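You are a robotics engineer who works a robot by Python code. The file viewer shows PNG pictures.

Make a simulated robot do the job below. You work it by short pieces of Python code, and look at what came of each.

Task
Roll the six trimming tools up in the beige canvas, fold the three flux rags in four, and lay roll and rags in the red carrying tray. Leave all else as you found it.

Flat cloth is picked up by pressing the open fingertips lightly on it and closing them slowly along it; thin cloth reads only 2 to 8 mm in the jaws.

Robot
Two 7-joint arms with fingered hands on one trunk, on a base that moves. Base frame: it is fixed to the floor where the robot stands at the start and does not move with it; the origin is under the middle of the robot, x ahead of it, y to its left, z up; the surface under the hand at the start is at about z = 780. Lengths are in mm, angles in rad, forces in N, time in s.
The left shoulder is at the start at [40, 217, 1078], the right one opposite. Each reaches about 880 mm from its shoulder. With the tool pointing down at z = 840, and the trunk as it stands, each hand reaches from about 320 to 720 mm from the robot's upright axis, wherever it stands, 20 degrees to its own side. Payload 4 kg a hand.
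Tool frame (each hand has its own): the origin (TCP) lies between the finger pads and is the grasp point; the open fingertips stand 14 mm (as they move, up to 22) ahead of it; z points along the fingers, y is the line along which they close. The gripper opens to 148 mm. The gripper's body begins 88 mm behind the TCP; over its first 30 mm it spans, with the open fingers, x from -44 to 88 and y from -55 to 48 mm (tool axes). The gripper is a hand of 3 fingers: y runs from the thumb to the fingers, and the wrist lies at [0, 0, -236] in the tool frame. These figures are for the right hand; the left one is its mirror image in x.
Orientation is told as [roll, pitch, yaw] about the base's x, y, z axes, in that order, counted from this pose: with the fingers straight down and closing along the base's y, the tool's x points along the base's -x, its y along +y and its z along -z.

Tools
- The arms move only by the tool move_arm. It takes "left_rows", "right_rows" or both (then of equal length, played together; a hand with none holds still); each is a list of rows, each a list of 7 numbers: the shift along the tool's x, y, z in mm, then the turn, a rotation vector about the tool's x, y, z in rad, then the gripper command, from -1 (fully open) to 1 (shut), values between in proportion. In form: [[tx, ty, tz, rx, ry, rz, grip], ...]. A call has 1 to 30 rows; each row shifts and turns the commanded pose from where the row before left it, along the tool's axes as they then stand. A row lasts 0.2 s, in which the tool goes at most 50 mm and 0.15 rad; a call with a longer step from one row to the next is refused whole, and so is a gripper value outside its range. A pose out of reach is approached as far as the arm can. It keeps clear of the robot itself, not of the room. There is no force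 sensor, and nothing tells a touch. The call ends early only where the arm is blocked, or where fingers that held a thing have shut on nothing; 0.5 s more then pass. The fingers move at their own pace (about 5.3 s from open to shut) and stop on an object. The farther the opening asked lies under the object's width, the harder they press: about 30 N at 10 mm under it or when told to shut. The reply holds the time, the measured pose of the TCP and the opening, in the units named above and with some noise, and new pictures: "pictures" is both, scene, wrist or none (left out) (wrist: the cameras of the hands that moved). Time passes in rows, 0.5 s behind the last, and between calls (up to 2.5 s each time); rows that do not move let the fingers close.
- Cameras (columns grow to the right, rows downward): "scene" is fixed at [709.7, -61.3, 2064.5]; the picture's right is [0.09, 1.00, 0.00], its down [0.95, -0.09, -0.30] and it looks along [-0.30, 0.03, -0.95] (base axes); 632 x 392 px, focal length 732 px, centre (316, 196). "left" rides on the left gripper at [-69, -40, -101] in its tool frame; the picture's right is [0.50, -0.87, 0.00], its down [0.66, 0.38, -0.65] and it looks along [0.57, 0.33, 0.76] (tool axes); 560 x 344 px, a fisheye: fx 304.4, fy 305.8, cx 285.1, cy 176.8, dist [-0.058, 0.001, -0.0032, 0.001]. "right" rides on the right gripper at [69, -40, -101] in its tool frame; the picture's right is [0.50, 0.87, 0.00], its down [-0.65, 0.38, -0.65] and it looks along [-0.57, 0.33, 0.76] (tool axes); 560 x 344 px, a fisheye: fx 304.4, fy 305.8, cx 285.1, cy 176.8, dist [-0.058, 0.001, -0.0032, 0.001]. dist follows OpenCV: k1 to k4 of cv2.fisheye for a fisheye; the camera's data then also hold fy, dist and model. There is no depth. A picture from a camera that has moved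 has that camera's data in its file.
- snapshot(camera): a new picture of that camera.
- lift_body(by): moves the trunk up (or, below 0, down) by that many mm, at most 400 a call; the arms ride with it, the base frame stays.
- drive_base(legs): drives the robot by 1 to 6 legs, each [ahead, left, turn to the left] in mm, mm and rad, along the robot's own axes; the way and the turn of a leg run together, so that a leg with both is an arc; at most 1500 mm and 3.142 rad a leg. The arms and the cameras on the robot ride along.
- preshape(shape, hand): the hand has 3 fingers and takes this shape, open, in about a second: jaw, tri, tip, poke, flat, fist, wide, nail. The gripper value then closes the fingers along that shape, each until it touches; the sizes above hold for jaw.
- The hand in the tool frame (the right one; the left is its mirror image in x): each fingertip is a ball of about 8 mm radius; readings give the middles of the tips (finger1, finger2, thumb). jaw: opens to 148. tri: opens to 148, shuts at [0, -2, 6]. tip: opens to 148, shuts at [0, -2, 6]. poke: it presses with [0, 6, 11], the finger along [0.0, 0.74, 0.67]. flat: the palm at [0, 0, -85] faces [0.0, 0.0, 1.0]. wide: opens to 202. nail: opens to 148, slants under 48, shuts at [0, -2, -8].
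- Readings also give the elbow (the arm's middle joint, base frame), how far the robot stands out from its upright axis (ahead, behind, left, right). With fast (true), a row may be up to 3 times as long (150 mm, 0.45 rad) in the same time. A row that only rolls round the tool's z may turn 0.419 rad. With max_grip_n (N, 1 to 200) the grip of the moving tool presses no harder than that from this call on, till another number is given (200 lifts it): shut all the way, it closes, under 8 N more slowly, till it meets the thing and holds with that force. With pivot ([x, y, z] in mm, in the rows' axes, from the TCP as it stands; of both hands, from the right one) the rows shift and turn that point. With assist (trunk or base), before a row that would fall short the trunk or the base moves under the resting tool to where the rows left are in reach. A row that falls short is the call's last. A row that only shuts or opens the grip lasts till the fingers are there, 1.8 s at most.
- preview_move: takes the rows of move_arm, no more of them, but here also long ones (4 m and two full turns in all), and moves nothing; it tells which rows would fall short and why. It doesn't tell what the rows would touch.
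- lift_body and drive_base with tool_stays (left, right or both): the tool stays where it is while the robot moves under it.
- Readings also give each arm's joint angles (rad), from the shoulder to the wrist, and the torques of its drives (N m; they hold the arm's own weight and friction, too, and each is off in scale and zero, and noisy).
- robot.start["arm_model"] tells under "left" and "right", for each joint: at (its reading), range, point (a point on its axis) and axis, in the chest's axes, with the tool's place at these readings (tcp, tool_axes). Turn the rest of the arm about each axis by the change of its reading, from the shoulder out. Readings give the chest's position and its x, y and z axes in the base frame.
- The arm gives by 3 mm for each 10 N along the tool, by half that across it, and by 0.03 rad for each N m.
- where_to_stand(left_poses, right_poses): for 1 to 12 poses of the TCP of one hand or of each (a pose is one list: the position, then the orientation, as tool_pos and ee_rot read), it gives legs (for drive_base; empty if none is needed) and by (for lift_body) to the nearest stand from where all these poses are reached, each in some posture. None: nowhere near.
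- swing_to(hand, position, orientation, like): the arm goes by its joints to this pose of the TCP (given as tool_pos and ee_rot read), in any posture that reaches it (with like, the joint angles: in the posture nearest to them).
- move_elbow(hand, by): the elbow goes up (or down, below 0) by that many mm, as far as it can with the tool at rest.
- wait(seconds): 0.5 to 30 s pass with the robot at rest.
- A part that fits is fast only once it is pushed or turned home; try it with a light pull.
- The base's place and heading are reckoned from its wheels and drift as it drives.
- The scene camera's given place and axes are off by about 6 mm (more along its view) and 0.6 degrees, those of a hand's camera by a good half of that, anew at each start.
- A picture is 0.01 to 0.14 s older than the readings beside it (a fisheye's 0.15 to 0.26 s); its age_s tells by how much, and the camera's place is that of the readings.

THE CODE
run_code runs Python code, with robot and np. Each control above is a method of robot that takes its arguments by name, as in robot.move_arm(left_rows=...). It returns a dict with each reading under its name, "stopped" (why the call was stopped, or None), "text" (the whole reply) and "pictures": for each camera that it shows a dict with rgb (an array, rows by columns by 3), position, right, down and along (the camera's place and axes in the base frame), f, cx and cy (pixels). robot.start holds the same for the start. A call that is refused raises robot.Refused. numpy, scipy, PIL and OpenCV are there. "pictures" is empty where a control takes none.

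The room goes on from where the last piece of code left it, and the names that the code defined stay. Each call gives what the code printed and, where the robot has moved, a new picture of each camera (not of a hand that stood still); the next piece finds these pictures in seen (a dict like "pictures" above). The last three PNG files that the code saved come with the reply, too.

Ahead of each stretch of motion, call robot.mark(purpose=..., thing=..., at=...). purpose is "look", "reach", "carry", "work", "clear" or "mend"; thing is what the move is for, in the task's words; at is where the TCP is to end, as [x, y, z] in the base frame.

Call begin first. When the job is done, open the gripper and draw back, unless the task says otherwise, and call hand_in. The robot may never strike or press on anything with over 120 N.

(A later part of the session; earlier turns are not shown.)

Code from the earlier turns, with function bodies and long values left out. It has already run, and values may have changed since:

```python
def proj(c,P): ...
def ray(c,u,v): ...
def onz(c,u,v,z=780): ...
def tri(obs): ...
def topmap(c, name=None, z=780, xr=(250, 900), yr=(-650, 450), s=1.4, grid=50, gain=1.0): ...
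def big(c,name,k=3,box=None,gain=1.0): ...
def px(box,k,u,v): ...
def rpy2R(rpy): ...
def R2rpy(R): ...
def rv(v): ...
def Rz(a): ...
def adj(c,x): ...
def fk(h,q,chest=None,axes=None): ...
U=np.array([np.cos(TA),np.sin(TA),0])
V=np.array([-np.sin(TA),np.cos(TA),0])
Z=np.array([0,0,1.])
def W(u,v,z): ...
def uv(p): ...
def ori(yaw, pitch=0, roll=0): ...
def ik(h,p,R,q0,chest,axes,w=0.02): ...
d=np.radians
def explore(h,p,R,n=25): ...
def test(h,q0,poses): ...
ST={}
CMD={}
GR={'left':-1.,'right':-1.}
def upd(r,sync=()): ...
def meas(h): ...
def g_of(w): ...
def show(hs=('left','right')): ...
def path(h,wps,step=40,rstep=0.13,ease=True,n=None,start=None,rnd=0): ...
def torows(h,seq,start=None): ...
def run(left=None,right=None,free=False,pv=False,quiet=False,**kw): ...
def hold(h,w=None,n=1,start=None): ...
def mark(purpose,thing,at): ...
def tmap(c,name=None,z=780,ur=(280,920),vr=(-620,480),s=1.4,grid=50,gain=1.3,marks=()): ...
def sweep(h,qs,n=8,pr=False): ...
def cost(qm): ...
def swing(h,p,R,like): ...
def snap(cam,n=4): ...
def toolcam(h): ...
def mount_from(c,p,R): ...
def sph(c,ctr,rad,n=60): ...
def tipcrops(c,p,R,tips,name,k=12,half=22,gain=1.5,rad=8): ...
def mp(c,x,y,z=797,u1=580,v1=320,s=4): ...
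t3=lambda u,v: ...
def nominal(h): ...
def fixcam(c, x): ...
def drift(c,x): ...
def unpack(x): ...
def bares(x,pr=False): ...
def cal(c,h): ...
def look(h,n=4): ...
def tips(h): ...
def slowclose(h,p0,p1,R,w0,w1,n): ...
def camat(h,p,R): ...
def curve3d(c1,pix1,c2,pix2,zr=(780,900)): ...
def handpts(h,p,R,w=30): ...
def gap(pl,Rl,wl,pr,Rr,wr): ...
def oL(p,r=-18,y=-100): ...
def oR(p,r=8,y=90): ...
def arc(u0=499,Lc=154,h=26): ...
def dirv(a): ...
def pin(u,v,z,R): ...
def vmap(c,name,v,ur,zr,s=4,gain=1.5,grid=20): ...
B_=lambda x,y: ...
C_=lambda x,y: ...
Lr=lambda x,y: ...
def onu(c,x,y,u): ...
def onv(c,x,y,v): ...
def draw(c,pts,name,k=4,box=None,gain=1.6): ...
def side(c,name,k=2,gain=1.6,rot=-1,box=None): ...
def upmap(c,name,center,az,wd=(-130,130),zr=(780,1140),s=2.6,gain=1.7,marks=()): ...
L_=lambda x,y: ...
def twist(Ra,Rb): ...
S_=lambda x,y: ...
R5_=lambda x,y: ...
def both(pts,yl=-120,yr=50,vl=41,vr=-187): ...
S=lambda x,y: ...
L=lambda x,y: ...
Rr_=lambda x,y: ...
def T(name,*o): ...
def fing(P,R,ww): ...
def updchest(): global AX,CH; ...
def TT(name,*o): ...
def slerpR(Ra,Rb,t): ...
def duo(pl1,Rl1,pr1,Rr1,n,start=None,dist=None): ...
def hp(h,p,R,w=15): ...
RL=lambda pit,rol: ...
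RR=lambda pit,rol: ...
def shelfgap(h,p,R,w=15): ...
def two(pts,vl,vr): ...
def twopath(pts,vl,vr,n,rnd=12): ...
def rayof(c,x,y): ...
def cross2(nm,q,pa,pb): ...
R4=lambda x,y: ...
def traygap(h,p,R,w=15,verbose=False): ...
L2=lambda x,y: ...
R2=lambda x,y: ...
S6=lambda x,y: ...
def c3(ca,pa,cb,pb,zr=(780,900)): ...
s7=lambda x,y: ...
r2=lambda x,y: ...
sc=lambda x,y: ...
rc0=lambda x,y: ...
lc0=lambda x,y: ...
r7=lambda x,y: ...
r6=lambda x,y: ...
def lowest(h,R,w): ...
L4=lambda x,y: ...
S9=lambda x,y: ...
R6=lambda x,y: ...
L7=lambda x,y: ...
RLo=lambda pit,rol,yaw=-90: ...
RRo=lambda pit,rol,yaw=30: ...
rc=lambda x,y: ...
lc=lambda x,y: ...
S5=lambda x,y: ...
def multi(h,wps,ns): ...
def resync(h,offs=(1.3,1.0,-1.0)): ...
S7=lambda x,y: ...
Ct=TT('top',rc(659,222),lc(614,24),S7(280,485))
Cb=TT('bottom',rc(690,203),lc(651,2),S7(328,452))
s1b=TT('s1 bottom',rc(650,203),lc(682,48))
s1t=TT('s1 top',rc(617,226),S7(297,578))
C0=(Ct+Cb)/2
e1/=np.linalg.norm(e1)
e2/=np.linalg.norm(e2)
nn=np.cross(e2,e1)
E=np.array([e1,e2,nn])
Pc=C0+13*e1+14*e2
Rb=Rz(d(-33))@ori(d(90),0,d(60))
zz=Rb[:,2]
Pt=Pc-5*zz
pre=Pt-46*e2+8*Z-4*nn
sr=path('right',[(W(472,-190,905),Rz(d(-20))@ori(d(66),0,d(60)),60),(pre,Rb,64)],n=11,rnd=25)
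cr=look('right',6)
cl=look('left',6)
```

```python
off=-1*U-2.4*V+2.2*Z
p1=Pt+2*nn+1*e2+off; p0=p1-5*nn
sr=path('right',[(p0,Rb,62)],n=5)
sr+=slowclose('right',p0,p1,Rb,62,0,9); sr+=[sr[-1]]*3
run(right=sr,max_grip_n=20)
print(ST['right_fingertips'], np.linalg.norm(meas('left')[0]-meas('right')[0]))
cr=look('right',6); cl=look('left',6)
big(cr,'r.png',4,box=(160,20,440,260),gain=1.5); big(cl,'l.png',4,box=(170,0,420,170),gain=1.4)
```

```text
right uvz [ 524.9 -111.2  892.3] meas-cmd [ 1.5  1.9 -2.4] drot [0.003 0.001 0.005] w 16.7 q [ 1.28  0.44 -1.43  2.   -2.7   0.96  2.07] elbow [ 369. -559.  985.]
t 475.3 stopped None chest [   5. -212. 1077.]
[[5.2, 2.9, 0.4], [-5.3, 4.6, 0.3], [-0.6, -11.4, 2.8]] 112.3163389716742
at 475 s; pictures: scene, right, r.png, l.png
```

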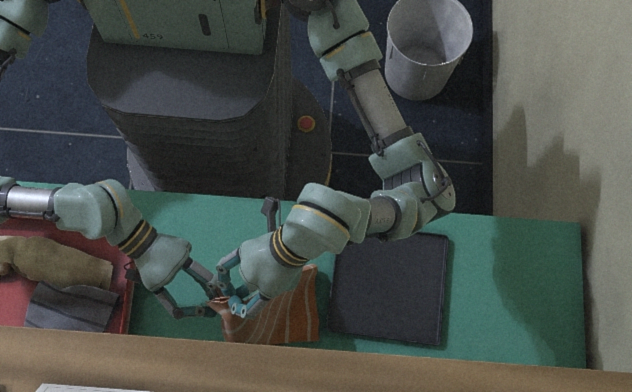

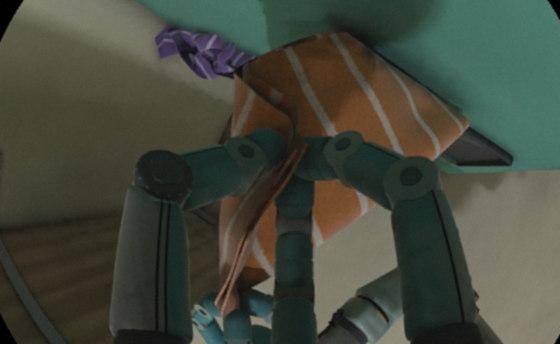

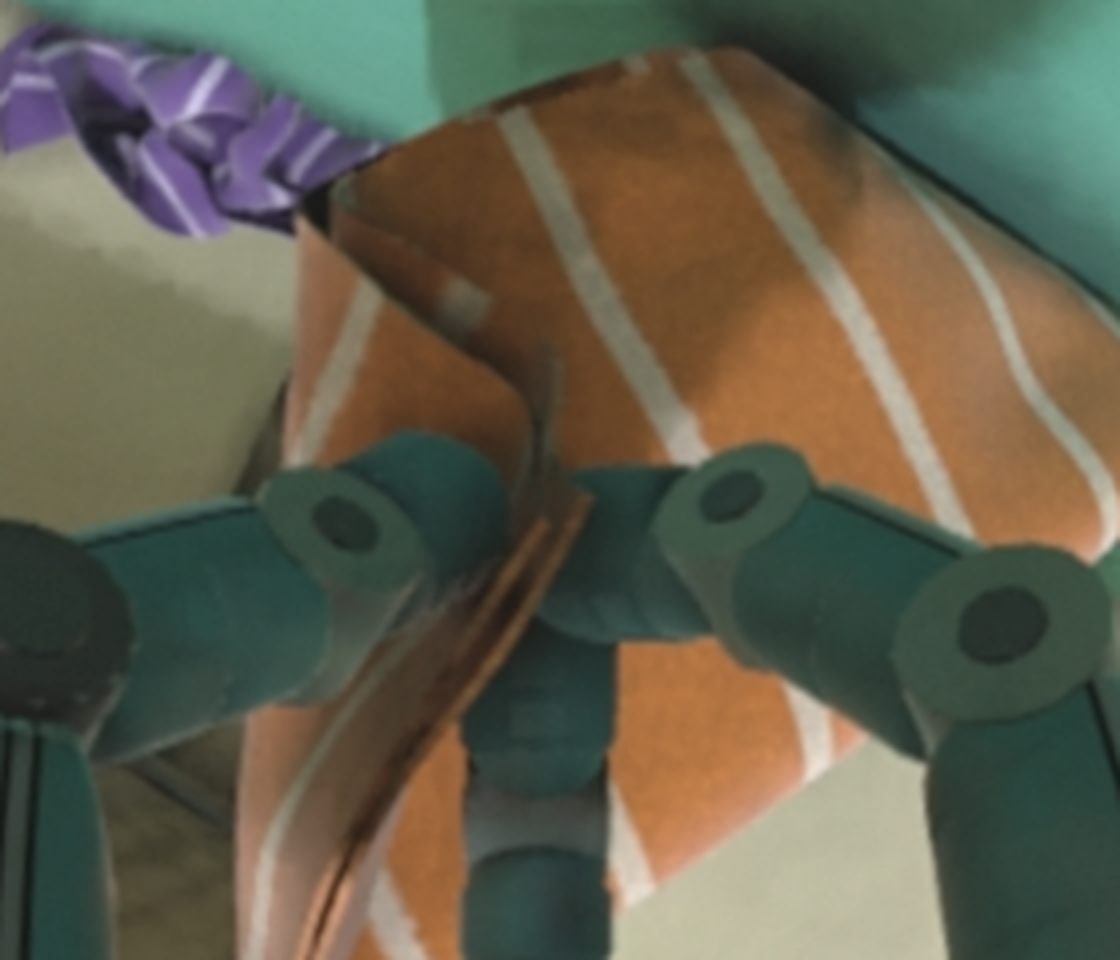

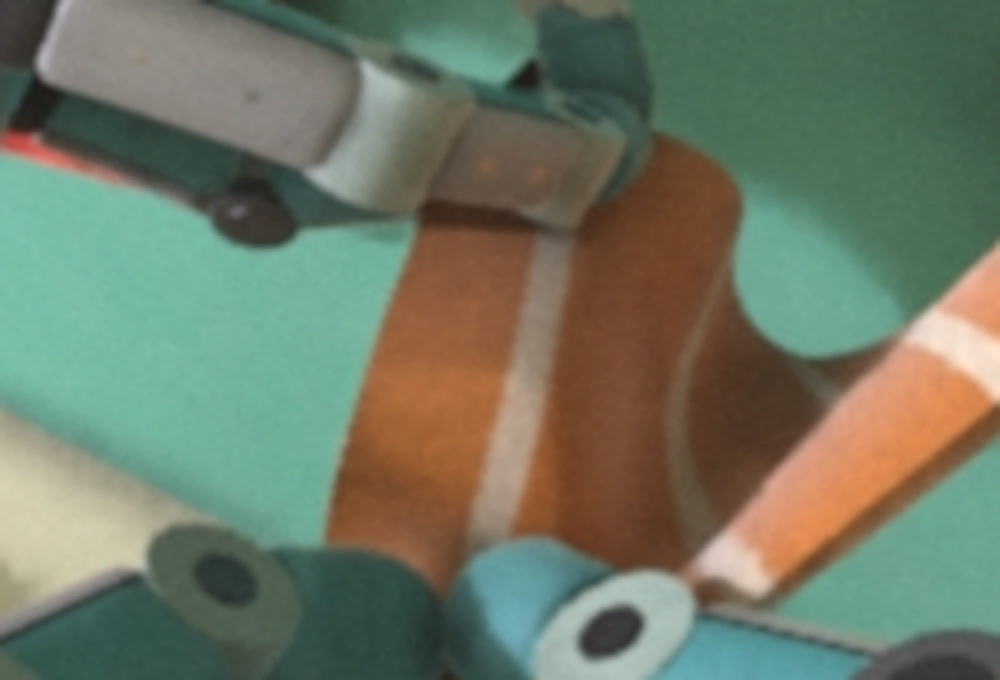

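```python
def duo2(pl1,Rl1,pr1,Rr1,n):
    (pl0,Rl0),(pr0,Rr0)=CMD['left'],CMD['right']
    a0=pr0-pl0; a1=pr1-pl1; L_=[];R_=[]
    for i in range(1,n+1):
        t=i/n; t=t*t*(3-2*t)*0.6+0.4*t
        a_=a0*(1-t)+a1*t; a_*= (np.linalg.norm(a0)*(1-t)+np.linalg.norm(a1)*t)/np.linalg.norm(a_)
        pl=pl0*(1-t)+pl1*t
        L_.append((pl,slerpR(Rl0,Rl1,t),GR['left'])); R_.append((pl+a_,slerpR(Rr0,Rr1,t),GR['right']))
    return L_,R_
sl,sr=duo2(W(500,-100,1115),RL(24,-55),W(500,-213,1117),RR(24,12),16)
print([gap(l[0],l[1],15,r_[0],r_[1],15)[0] for l,r_ in zip(sl,sr)])
print(min(shelfgap('left',*x[:2]) for x in sl),min(shelfgap('right',*x[:2]) for x in sr))
r=robot.preview_move(left_rows=torows('left',sl),right_rows=torows('right',sr)); print(r['text'][:30])
assert 'every row' in r['text'] and min(gap(l[0],l[1],15,r_[0],r_[1],15)[0] for l,r_ in zip(sl,sr))>15
mark('carry','orange flux rag',W(500,-213,1117))
run(left=sl,right=sr); print(ST['left_fingertips'],ST['right_fingertips'])
```

```text
[np.float64(38.1), np.float64(38.4), np.float64(38.8), np.float64(39.5), np.float64(40.4), np.float64(41.7), np.float64(43.5), np.float64(45.5), np.float64(47.8), np.float64(49.6), np.float64(50.4), np.float64(51.1), np.float64(51.7), np.float64(52.2), np.float64(52.1), np.float64(52.0)]
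77 72
every row is in reach
left fin
left uvz [ 500.9  -97.7 1114.9] meas-cmd [ 0.9  2.3 -0.1] drot [-0.007  0.001 -0.003] w 16.4 q [ 1.19  0.56 -0.28  2.01  2.2  -2.05  1.05] elbow [344. 188. 989.]
right uvz [ 501.3 -210.9 1114. ] meas-cmd [ 1.3  2.1 -3. ] drot [0.002 0.003 0.004] w 15.7 q [ 2.22  0.34 -1.63  1.71 -1.81  1.63  0.95] elbow [ 323. -523. 1290.]
t 479.1 stopped None chest [   4. -212. 1077.]
[[-6.8, 2.4, 2.1], [6.2, 4.6, 2.3], [-0.3, -10.3, 3.0]] [[5.2, 2.9, 0.4], [-6.3, 4.1, 1.8], [-0.8, -12.2, 4.2]]
at 479 s; pictures: scene, right, left
```

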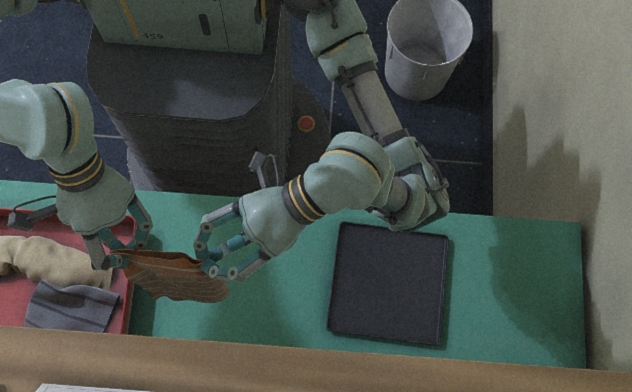

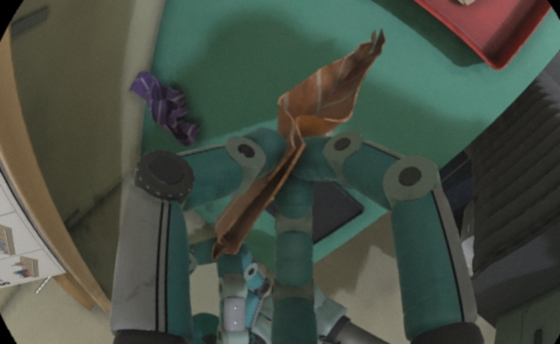

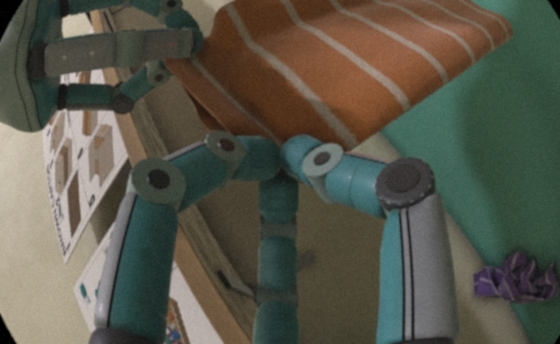

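```python
cs=look('scene',6); cl=look('left',6); cr=look('right',6)
big(cs,'s.png',7,box=(90,220,270,345),gain=1.8); big(cr,'r.png',2,gain=1.5); big(cl,'l.png',2,gain=1.4)
```

```text
at 480 s; pictures: s.png, r.png, l.png
```

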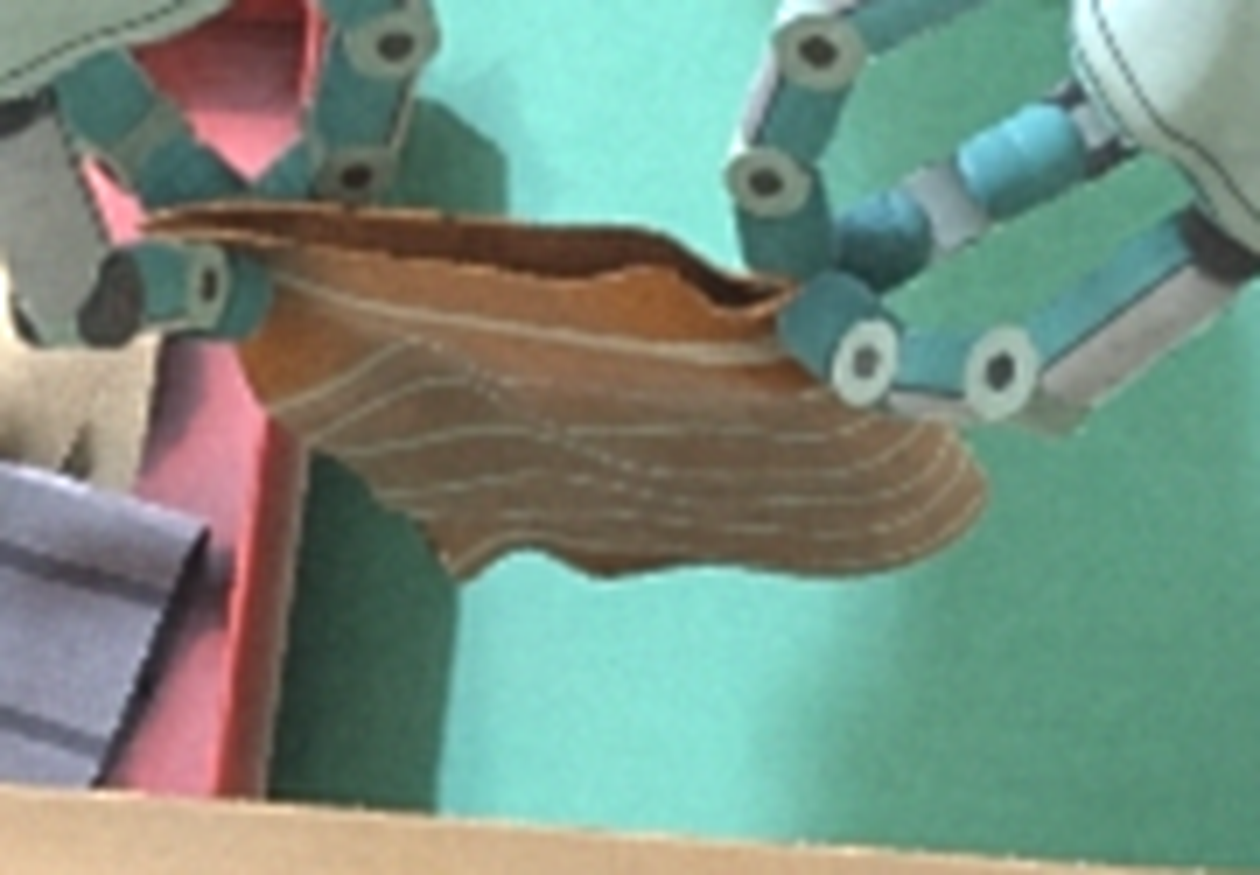

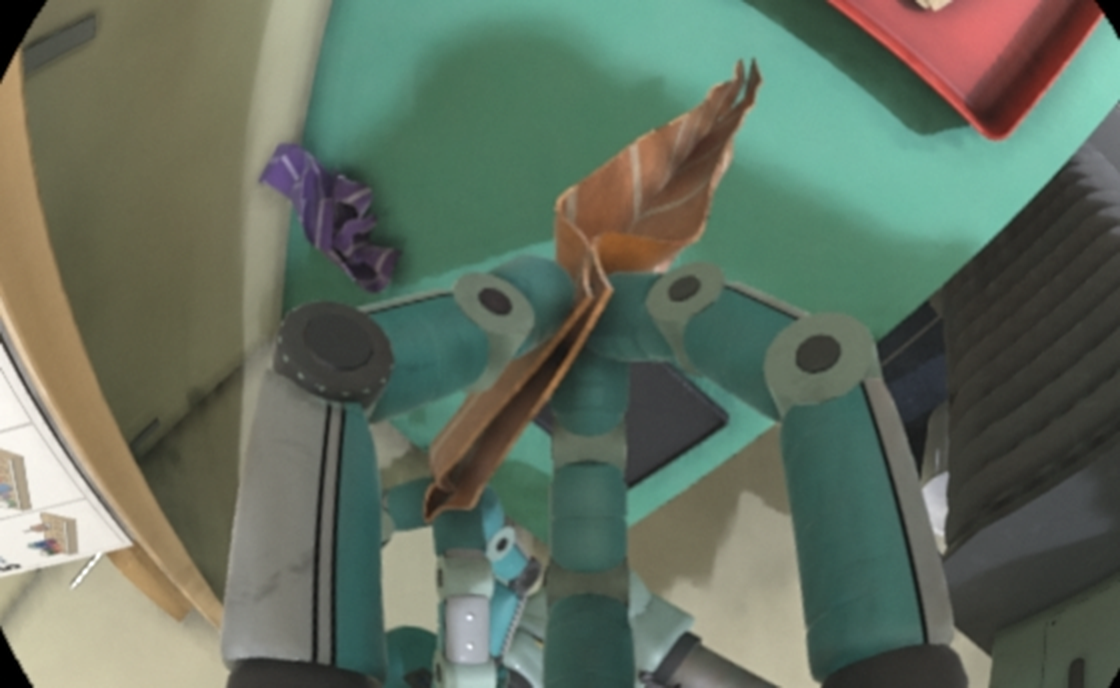

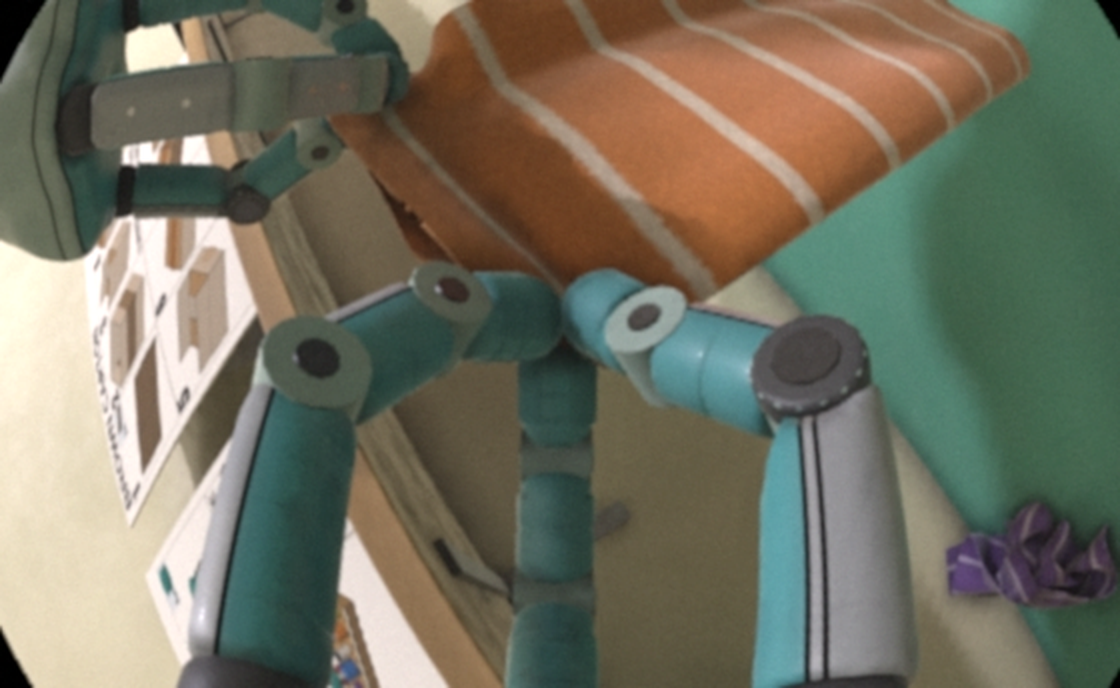

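```python
S7=lambda x,y:(cs,90+x/7-0.5,220+y/7-0.5)
TT('loose',S7(460,582),rc(741,60)); TT('fold',S7(988,490),lc(1029,62))
for nm,(a_,b_) in {'s7':((975,470),(1020,80)),'s6':((955,440),(991,100)),'s5':((930,425),(952,130))}.items(): TT(nm,S7(*a_),lc(*b_))
print([np.round(uv(onz(*S7(*p),852))) for p in [(460,582),(530,545),(610,578),(700,565),(830,577),(930,555),(988,490)]])
print([np.round(uv(onz(*rc(*p),852))) for p in [(741,60),(755,60)]])
tmap(cs,'t.png',z=1112,ur=(460,560),vr=(-260,-60),s=6,grid=10,gain=1.8)
```

```text
loose [ 525.7 -211.5  863.7] [1.4 1.4]
fold [492.5 -92.1 859.9] [2. 2.]
s7 [493.2 -89.8 887.3] [0.6 0.6]
s6 [494.  -89.7 926.5] [1. 1.]
s5 [497.9 -90.2 961.9] [1.7 1.7]
[array([ 523., -213.,  852.]), array([ 513., -198.,  852.]), array([ 519., -178.,  852.]), array([ 514., -157.,  852.]), array([ 515., -126.,  852.]), array([ 508., -103.,  852.]), array([491., -91., 852.])]
[array([ 528., -209.,  852.]), array([ 521., -215.,  852.])]
at 480 s; pictures: t.png
```

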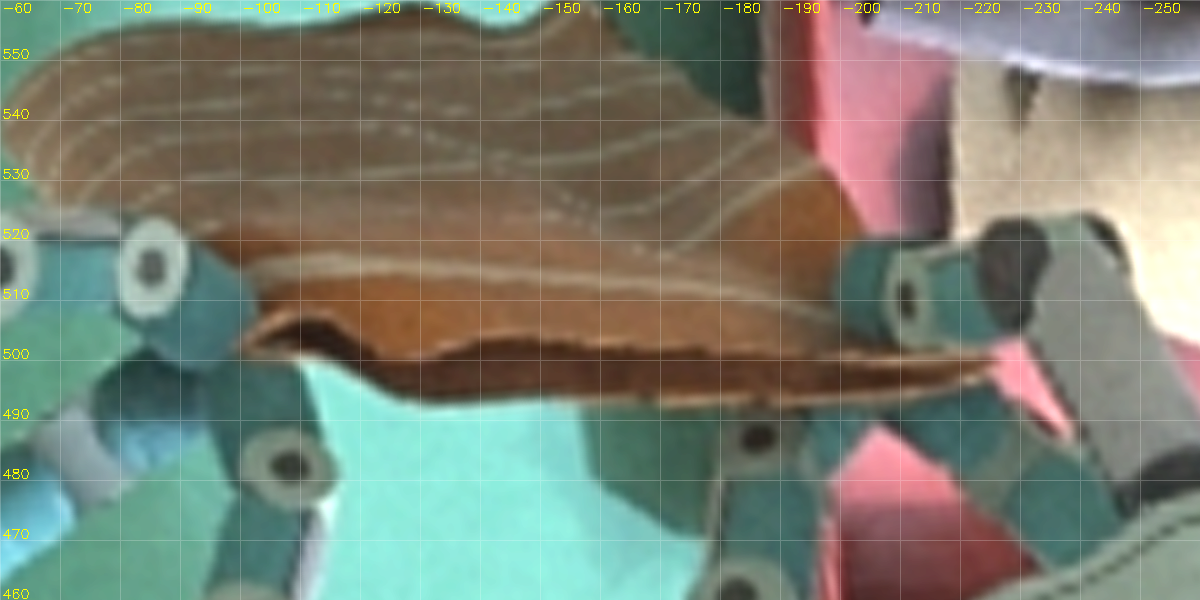

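```python
wl=[(W(515,-280,1122),RL(28,-55)),(W(560,-440,1108),RL(36,-55)),(W(606,-457,1070),RL(40,-55)),(W(625,-457,1046),RL(40,-55))]
wr=[(W(515,-393,1124),RR(30,12)),(W(556,-553,1110),RR(38,12)),(W(598,-570,1072),RR(43,12)),(W(615,-570,1048),RR(43,12))]
ns=[7,6,3,3]
sl=multi('left',wl,ns); sr=multi('right',wr,ns)
# ease the start
def easein(seq,h):
    p0,R_=CMD[h]; return [(p0+(seq[0][0]-p0)*0.4,slerpR(R_,seq[0][1],0.4),seq[0][2])]+seq
sl=easein(sl,'left'); sr=easein(sr,'right')
gl,gr=min(shelfgap('left',*x[:2]) for x in sl),min(shelfgap('right',*x[:2]) for x in sr); print(gl,gr)
test('right',ST['right_joint angles'],[(str(i),*sr[i][:2]) for i in (7,13,19)])
r=robot.preview_move(left_rows=torows('left',sl),right_rows=torows('right',sr)); print(r['text'][:300])
big(cl,'l.png',3,box=(0,0,560,344)) if False else None
```

```text
37 23
7                      [ 2.26  0.79 -1.71  1.87 -1.86  1.62  0.68] err 0.0 0.0 elbow [ 254. -665. 1253.] wrist [ 398. -436. 1323.]
13                     [ 2.22  1.09 -1.77  1.77 -1.92  1.49  0.35] err 0.0 0.0 elbow [ 196. -736. 1194.] wrist [ 412. -587. 1290.]
19                     [ 2.03  1.09 -1.77  1.7  -1.98  1.22  0.41] err 0.0 0.0 elbow [ 214. -737. 1161.] wrist [ 454. -606. 1217.]
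every row is in reach
left fingertips at the last pose, as now bent (base frame): [[541.0, -557.0, 1051.0], [552.0, -548.0, 1051.0], [542.0, -549.0, 1038.0]]
right fingertips at the last pose, as now bent (base frame): [[516.0, -664.0, 1040.0], [517.0, -653.0, 1042.0], [528.0, -663.0, 1050.0]]
at 480 s; pictures: scene
```

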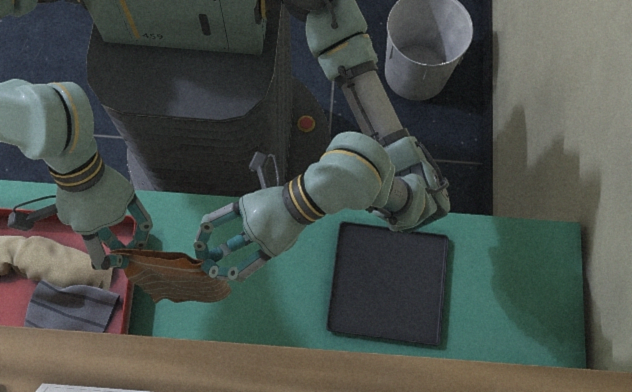

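```python
mark('carry','orange flux rag',W(615,-570,1048))
run(left=sl,right=sr); print(ST['left_fingertips'],ST['right_fingertips'])
```

```text
left uvz [ 625.6 -457.  1048.2] meas-cmd [0.6 0.  2.2] drot [-0.004 -0.003 -0.002] w 13.1 q [ 1.27 -0.21 -0.83  1.4   0.94 -1.45  0.94] elbow [382. -95. 992.]
right uvz [ 617.3 -569.6 1043.6] meas-cmd [ 2.3  0.4 -4.4] drot [ 0.005 -0.001  0.001] w 14.0 q [ 2.04  1.09 -1.78  1.73 -1.99  1.22  0.44] elbow [ 214. -741. 1161.]
t 484.8 stopped None chest [   5. -215. 1077.]
[[-6.8, 2.4, 2.1], [6.8, 3.5, 3.0], [0.0, -10.1, 3.5]] [[5.6, 3.4, 1.8], [-6.3, 4.1, 1.8], [-0.8, -12.2, 4.2]]
at 485 s; pictures: scene, right, left
```

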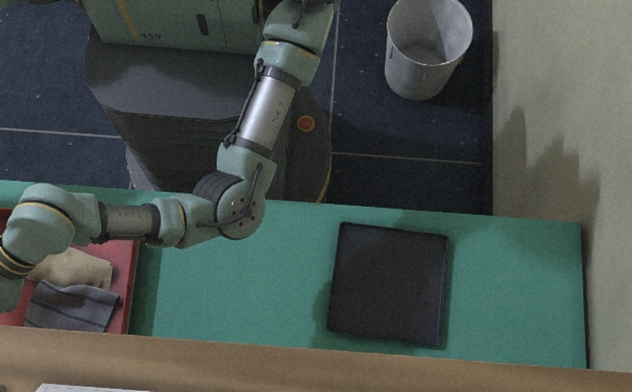

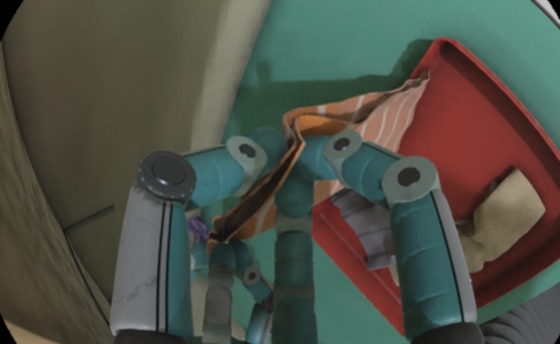

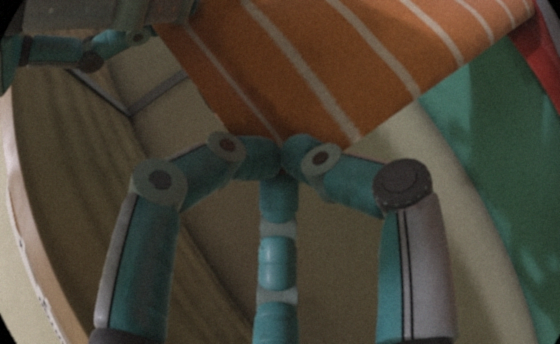

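```python
cl=look('left',6); cr=look('right',6)
big(cr,'r.png',2,gain=1.7); big(cl,'l.png',2,gain=1.6)
tmap(cr,'t.png',z=795,ur=(440,700),vr=(-660,-380),s=4,grid=20,gain=1.8)
```

```text
at 486 s; pictures: r.png, l.png, t.png
```

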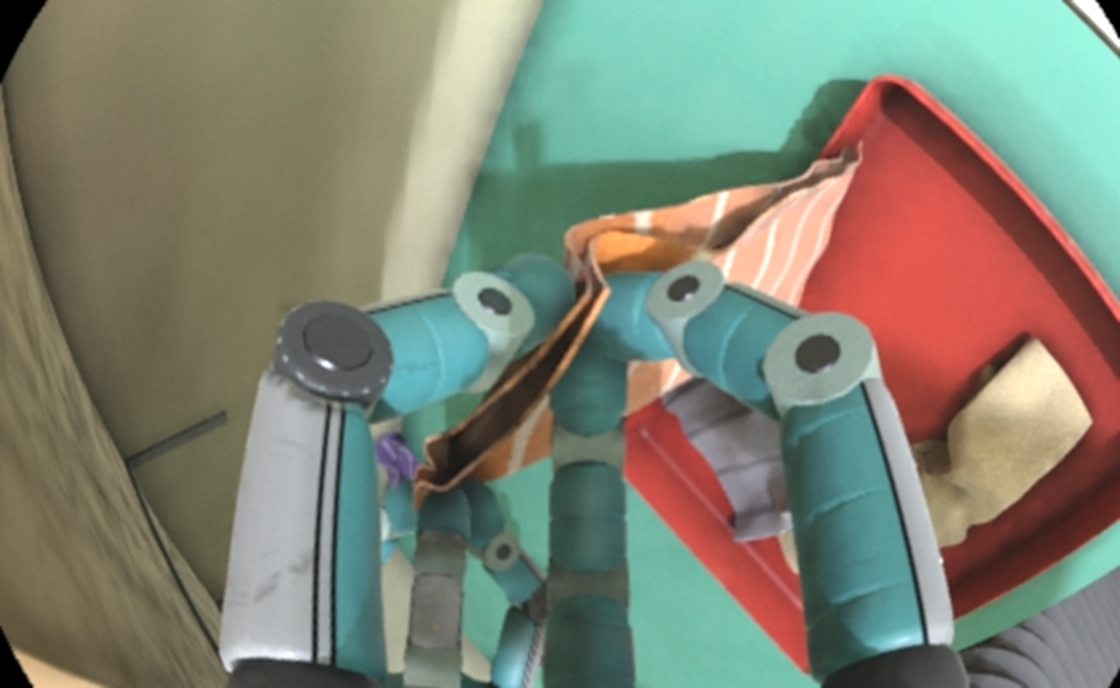

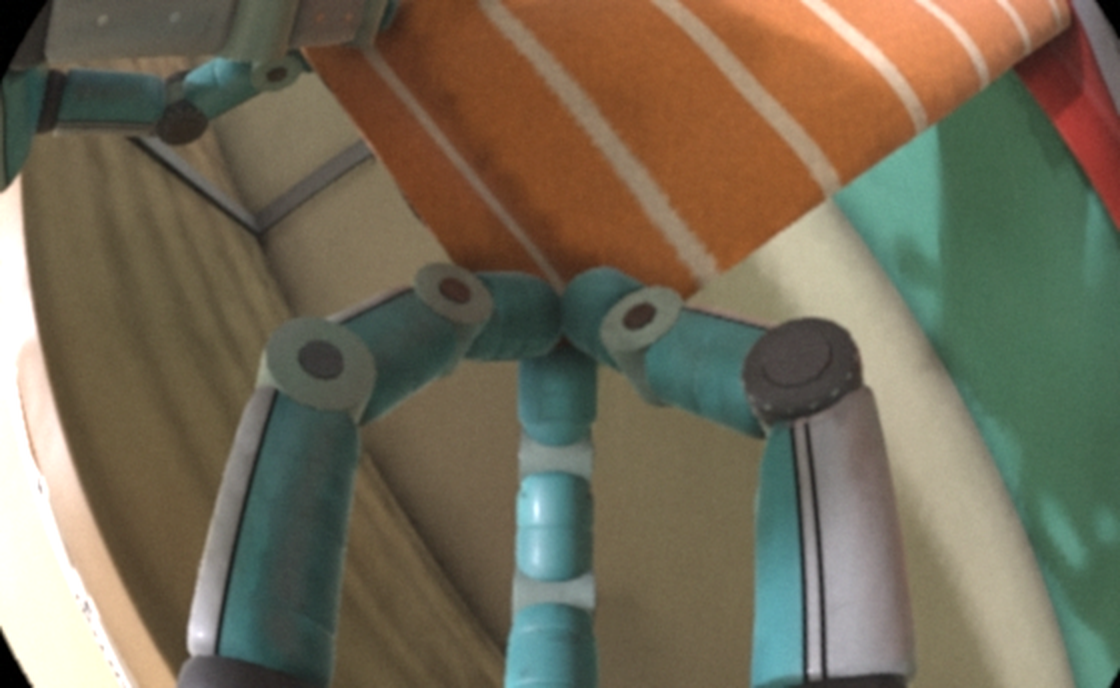

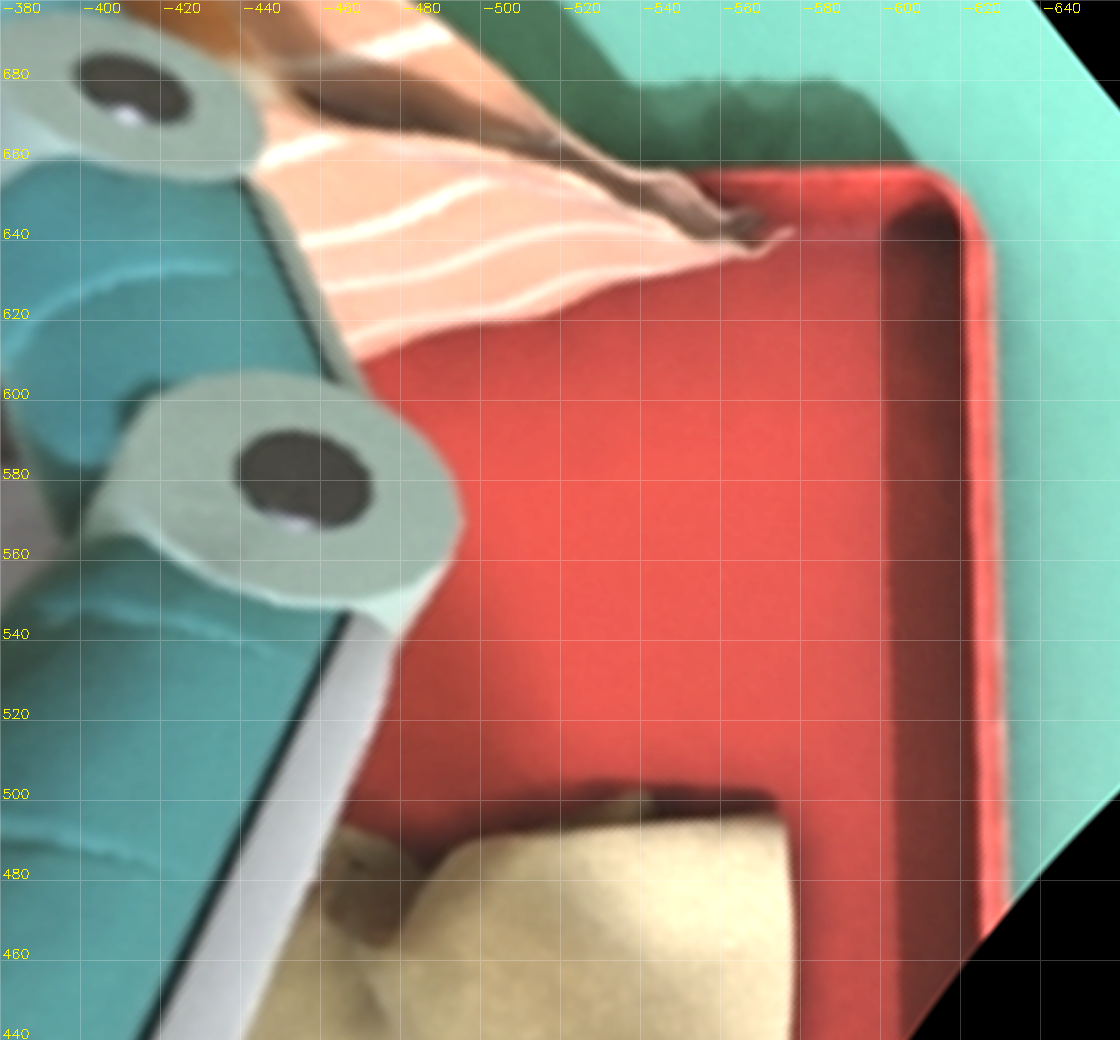

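```python
wl=[(W(636,-457,1033),RL(40,-55)),(W(610,-457,1011),RL(38,-55)),(W(562,-457,964),RL(32,-53)),(W(512,-457,917),RL(24,-50)),(W(485,-457,886),RL(16,-48))]
wr=[(W(618,-570,1039),RR(43,12)),(W(596,-570,1017),RR(40,12)),(W(556,-570,970),RR(33,12)),(W(510,-570,923),RR(25,12)),(W(484,-570,891),RR(17,12))]
ns=[3,2,4,4,4]
sl=multi('left',wl,ns); sr=multi('right',wr,ns)
P_,r_=handpts('left',*sl[-1][:2],15); P_=np.array(P_); i=np.argsort(P_[:,2]-np.array(r_))[:3]; print([(np.round(uv(P_[k])).tolist(),r_[k]) for k in i])
gl,gr=min(shelfgap('left',*x[:2]) for x in sl),min(shelfgap('right',*x[:2]) for x in sr); print(gl,gr,traygap('right',*sr[-1][:2]))
r=robot.preview_move(left_rows=torows('left',sl),right_rows=torows('right',sr)); print(r['text'][:30])
assert 'every row' in r['text'] and min(gl,gr)>20
mark('work','orange flux rag: second fold in the tray',W(484,-570,891))
run(left=sl,right=sr); print(ST['left_fingertips'],ST['right_fingertips'])
cl=look('left',6); cr=look('right',6)
big(cr,'r.png',2,gain=1.7); big(cl,'l.png',2,gain=1.6)
tmap(cr,'t.png',z=788,ur=(420,680),vr=(-660,-380),s=4,grid=20,gain=1.8)
```

```text
[([479.0, -454.0, 871.0], np.float64(9.0)), ([470.0, -438.0, 873.0], np.float64(9.666666666666666)), ([461.0, -422.0, 875.0], np.float64(10.333333333333334))]
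54 39 (62, 871)
every row is in reach
left fin
left uvz [ 486.3 -456.1  888.3] meas-cmd [1.3 0.9 2.3] drot [-0.007 -0.    -0.002] w 12.8 q [ 1.   -0.09 -0.98  1.69  1.26 -1.56  0.91] elbow [354. -53. 898.]
right uvz [ 486.5 -568.1  887.8] meas-cmd [ 2.5  1.9 -3.2] drot [ 0.001 -0.005 -0.003] w 14.0 q [ 1.94  1.24 -1.92  1.95 -1.89  1.37  0.34] elbow [ 178. -765. 1120.]
t 490.5 stopped None chest [   4. -215. 1076.]
[[-6.2, 3.5, 1.8], [6.8, 3.5, 3.0], [0.0, -10.1, 3.5]] [[5.6, 3.4, 1.8], [-6.3, 4.1, 1.8], [-0.8, -12.2, 4.2]]
at 491 s; pictures: scene, right, left, r.png, l.png, t.png
```

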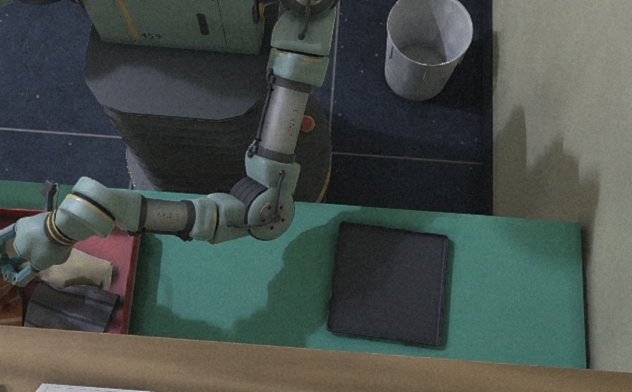

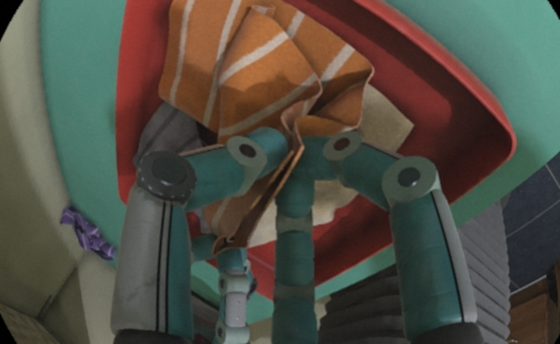

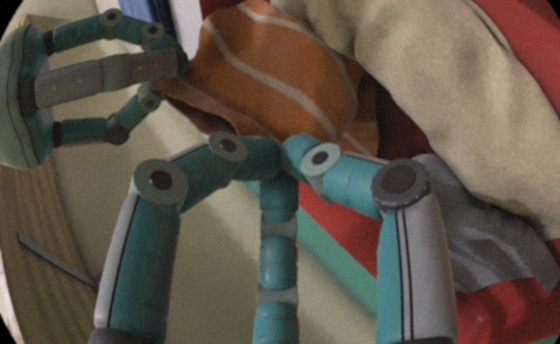

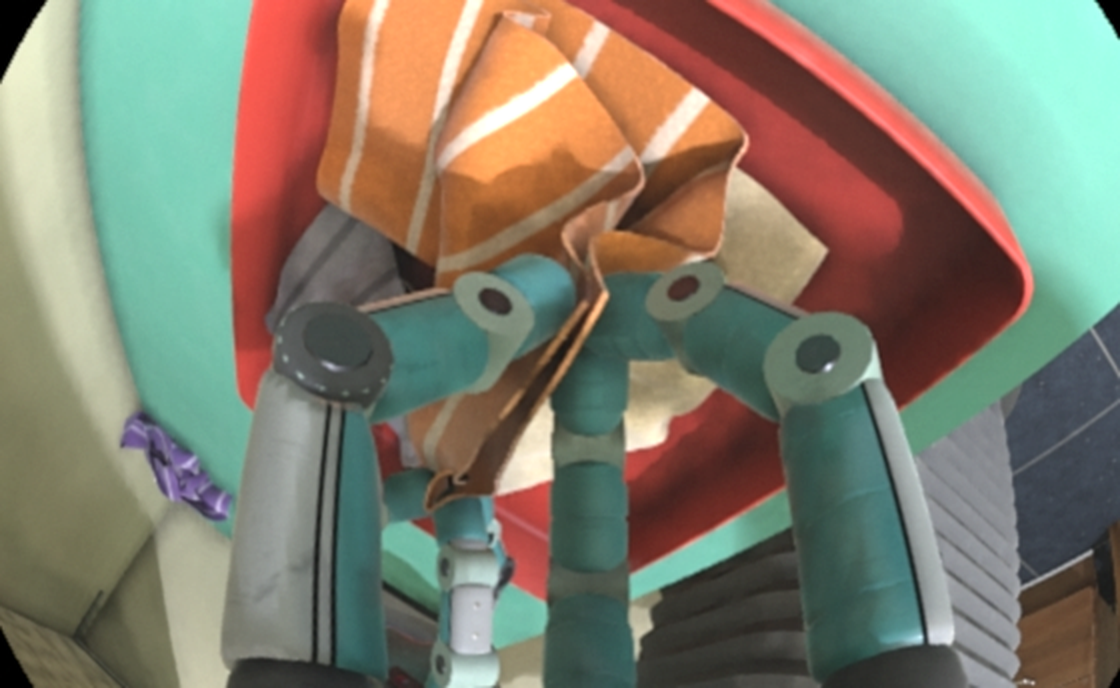

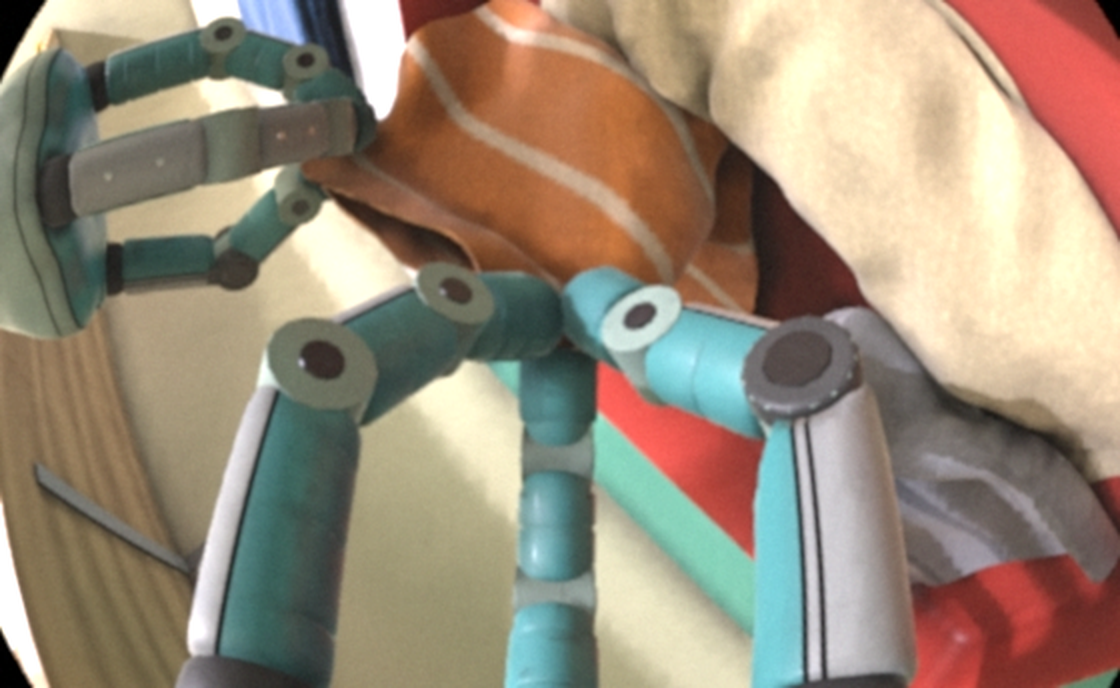

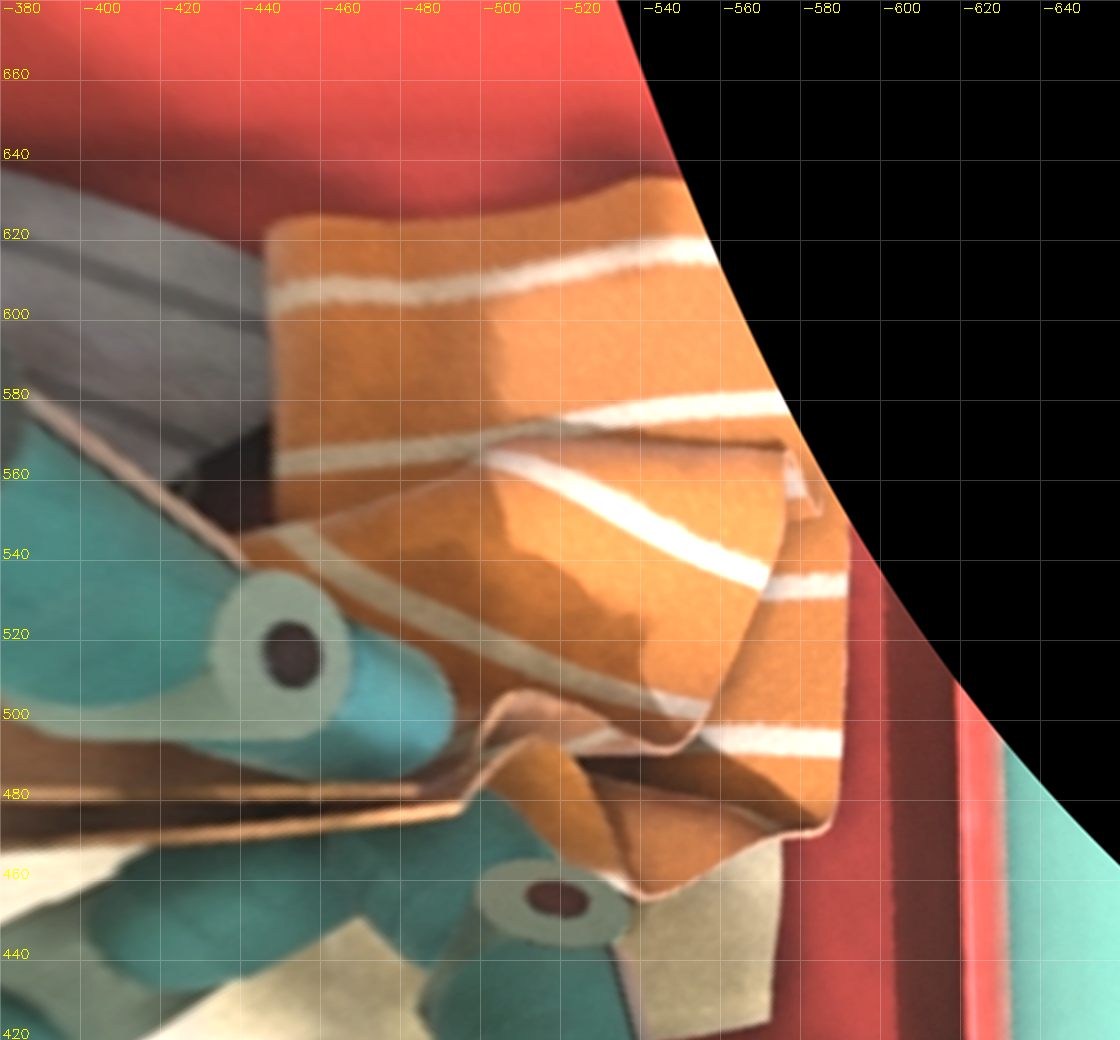

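```python
sl=path('left',[(W(478,-457,944),RL(20,-50))],n=6); sr=path('right',[(W(478,-570,950),RR(21,12))],n=6)
mark('mend','orange flux rag: draw out the pleat',W(478,-570,950))
run(left=sl,right=sr); print(ST['left_fingertips'],ST['right_fingertips'])
cl=look('left',6); cr=look('right',6)
big(cr,'r.png',2,gain=1.7); big(cl,'l.png',2,gain=1.6)
tmap(cr,'t.png',z=788,ur=(420,680),vr=(-660,-380),s=4,grid=20,gain=1.8)
```

```text
left uvz [ 479.2 -455.6  945.7] meas-cmd [1.2 1.4 1.7] drot [-0.008 -0.     0.   ] w 12.8 q [ 1.09 -0.1  -0.97  1.78  1.26 -1.65  1.09] elbow [368. -57. 926.]
right uvz [ 480.1 -567.6  947. ] meas-cmd [ 2.1  2.4 -3. ] drot [ 0.003 -0.004  0.002] w 14.0 q [ 2.05  1.27 -1.86  2.   -1.9   1.49  0.33] elbow [ 162. -770. 1132.]
t 492.3 stopped None chest [   4. -215. 1076.]
[[-6.2, 3.5, 1.8], [6.8, 3.5, 3.0], [0.0, -10.1, 3.5]] [[5.6, 3.4, 1.8], [-6.3, 4.1, 1.8], [-0.8, -12.2, 4.2]]
at 492 s; pictures: scene, right, left, r.png, l.png, t.png
```

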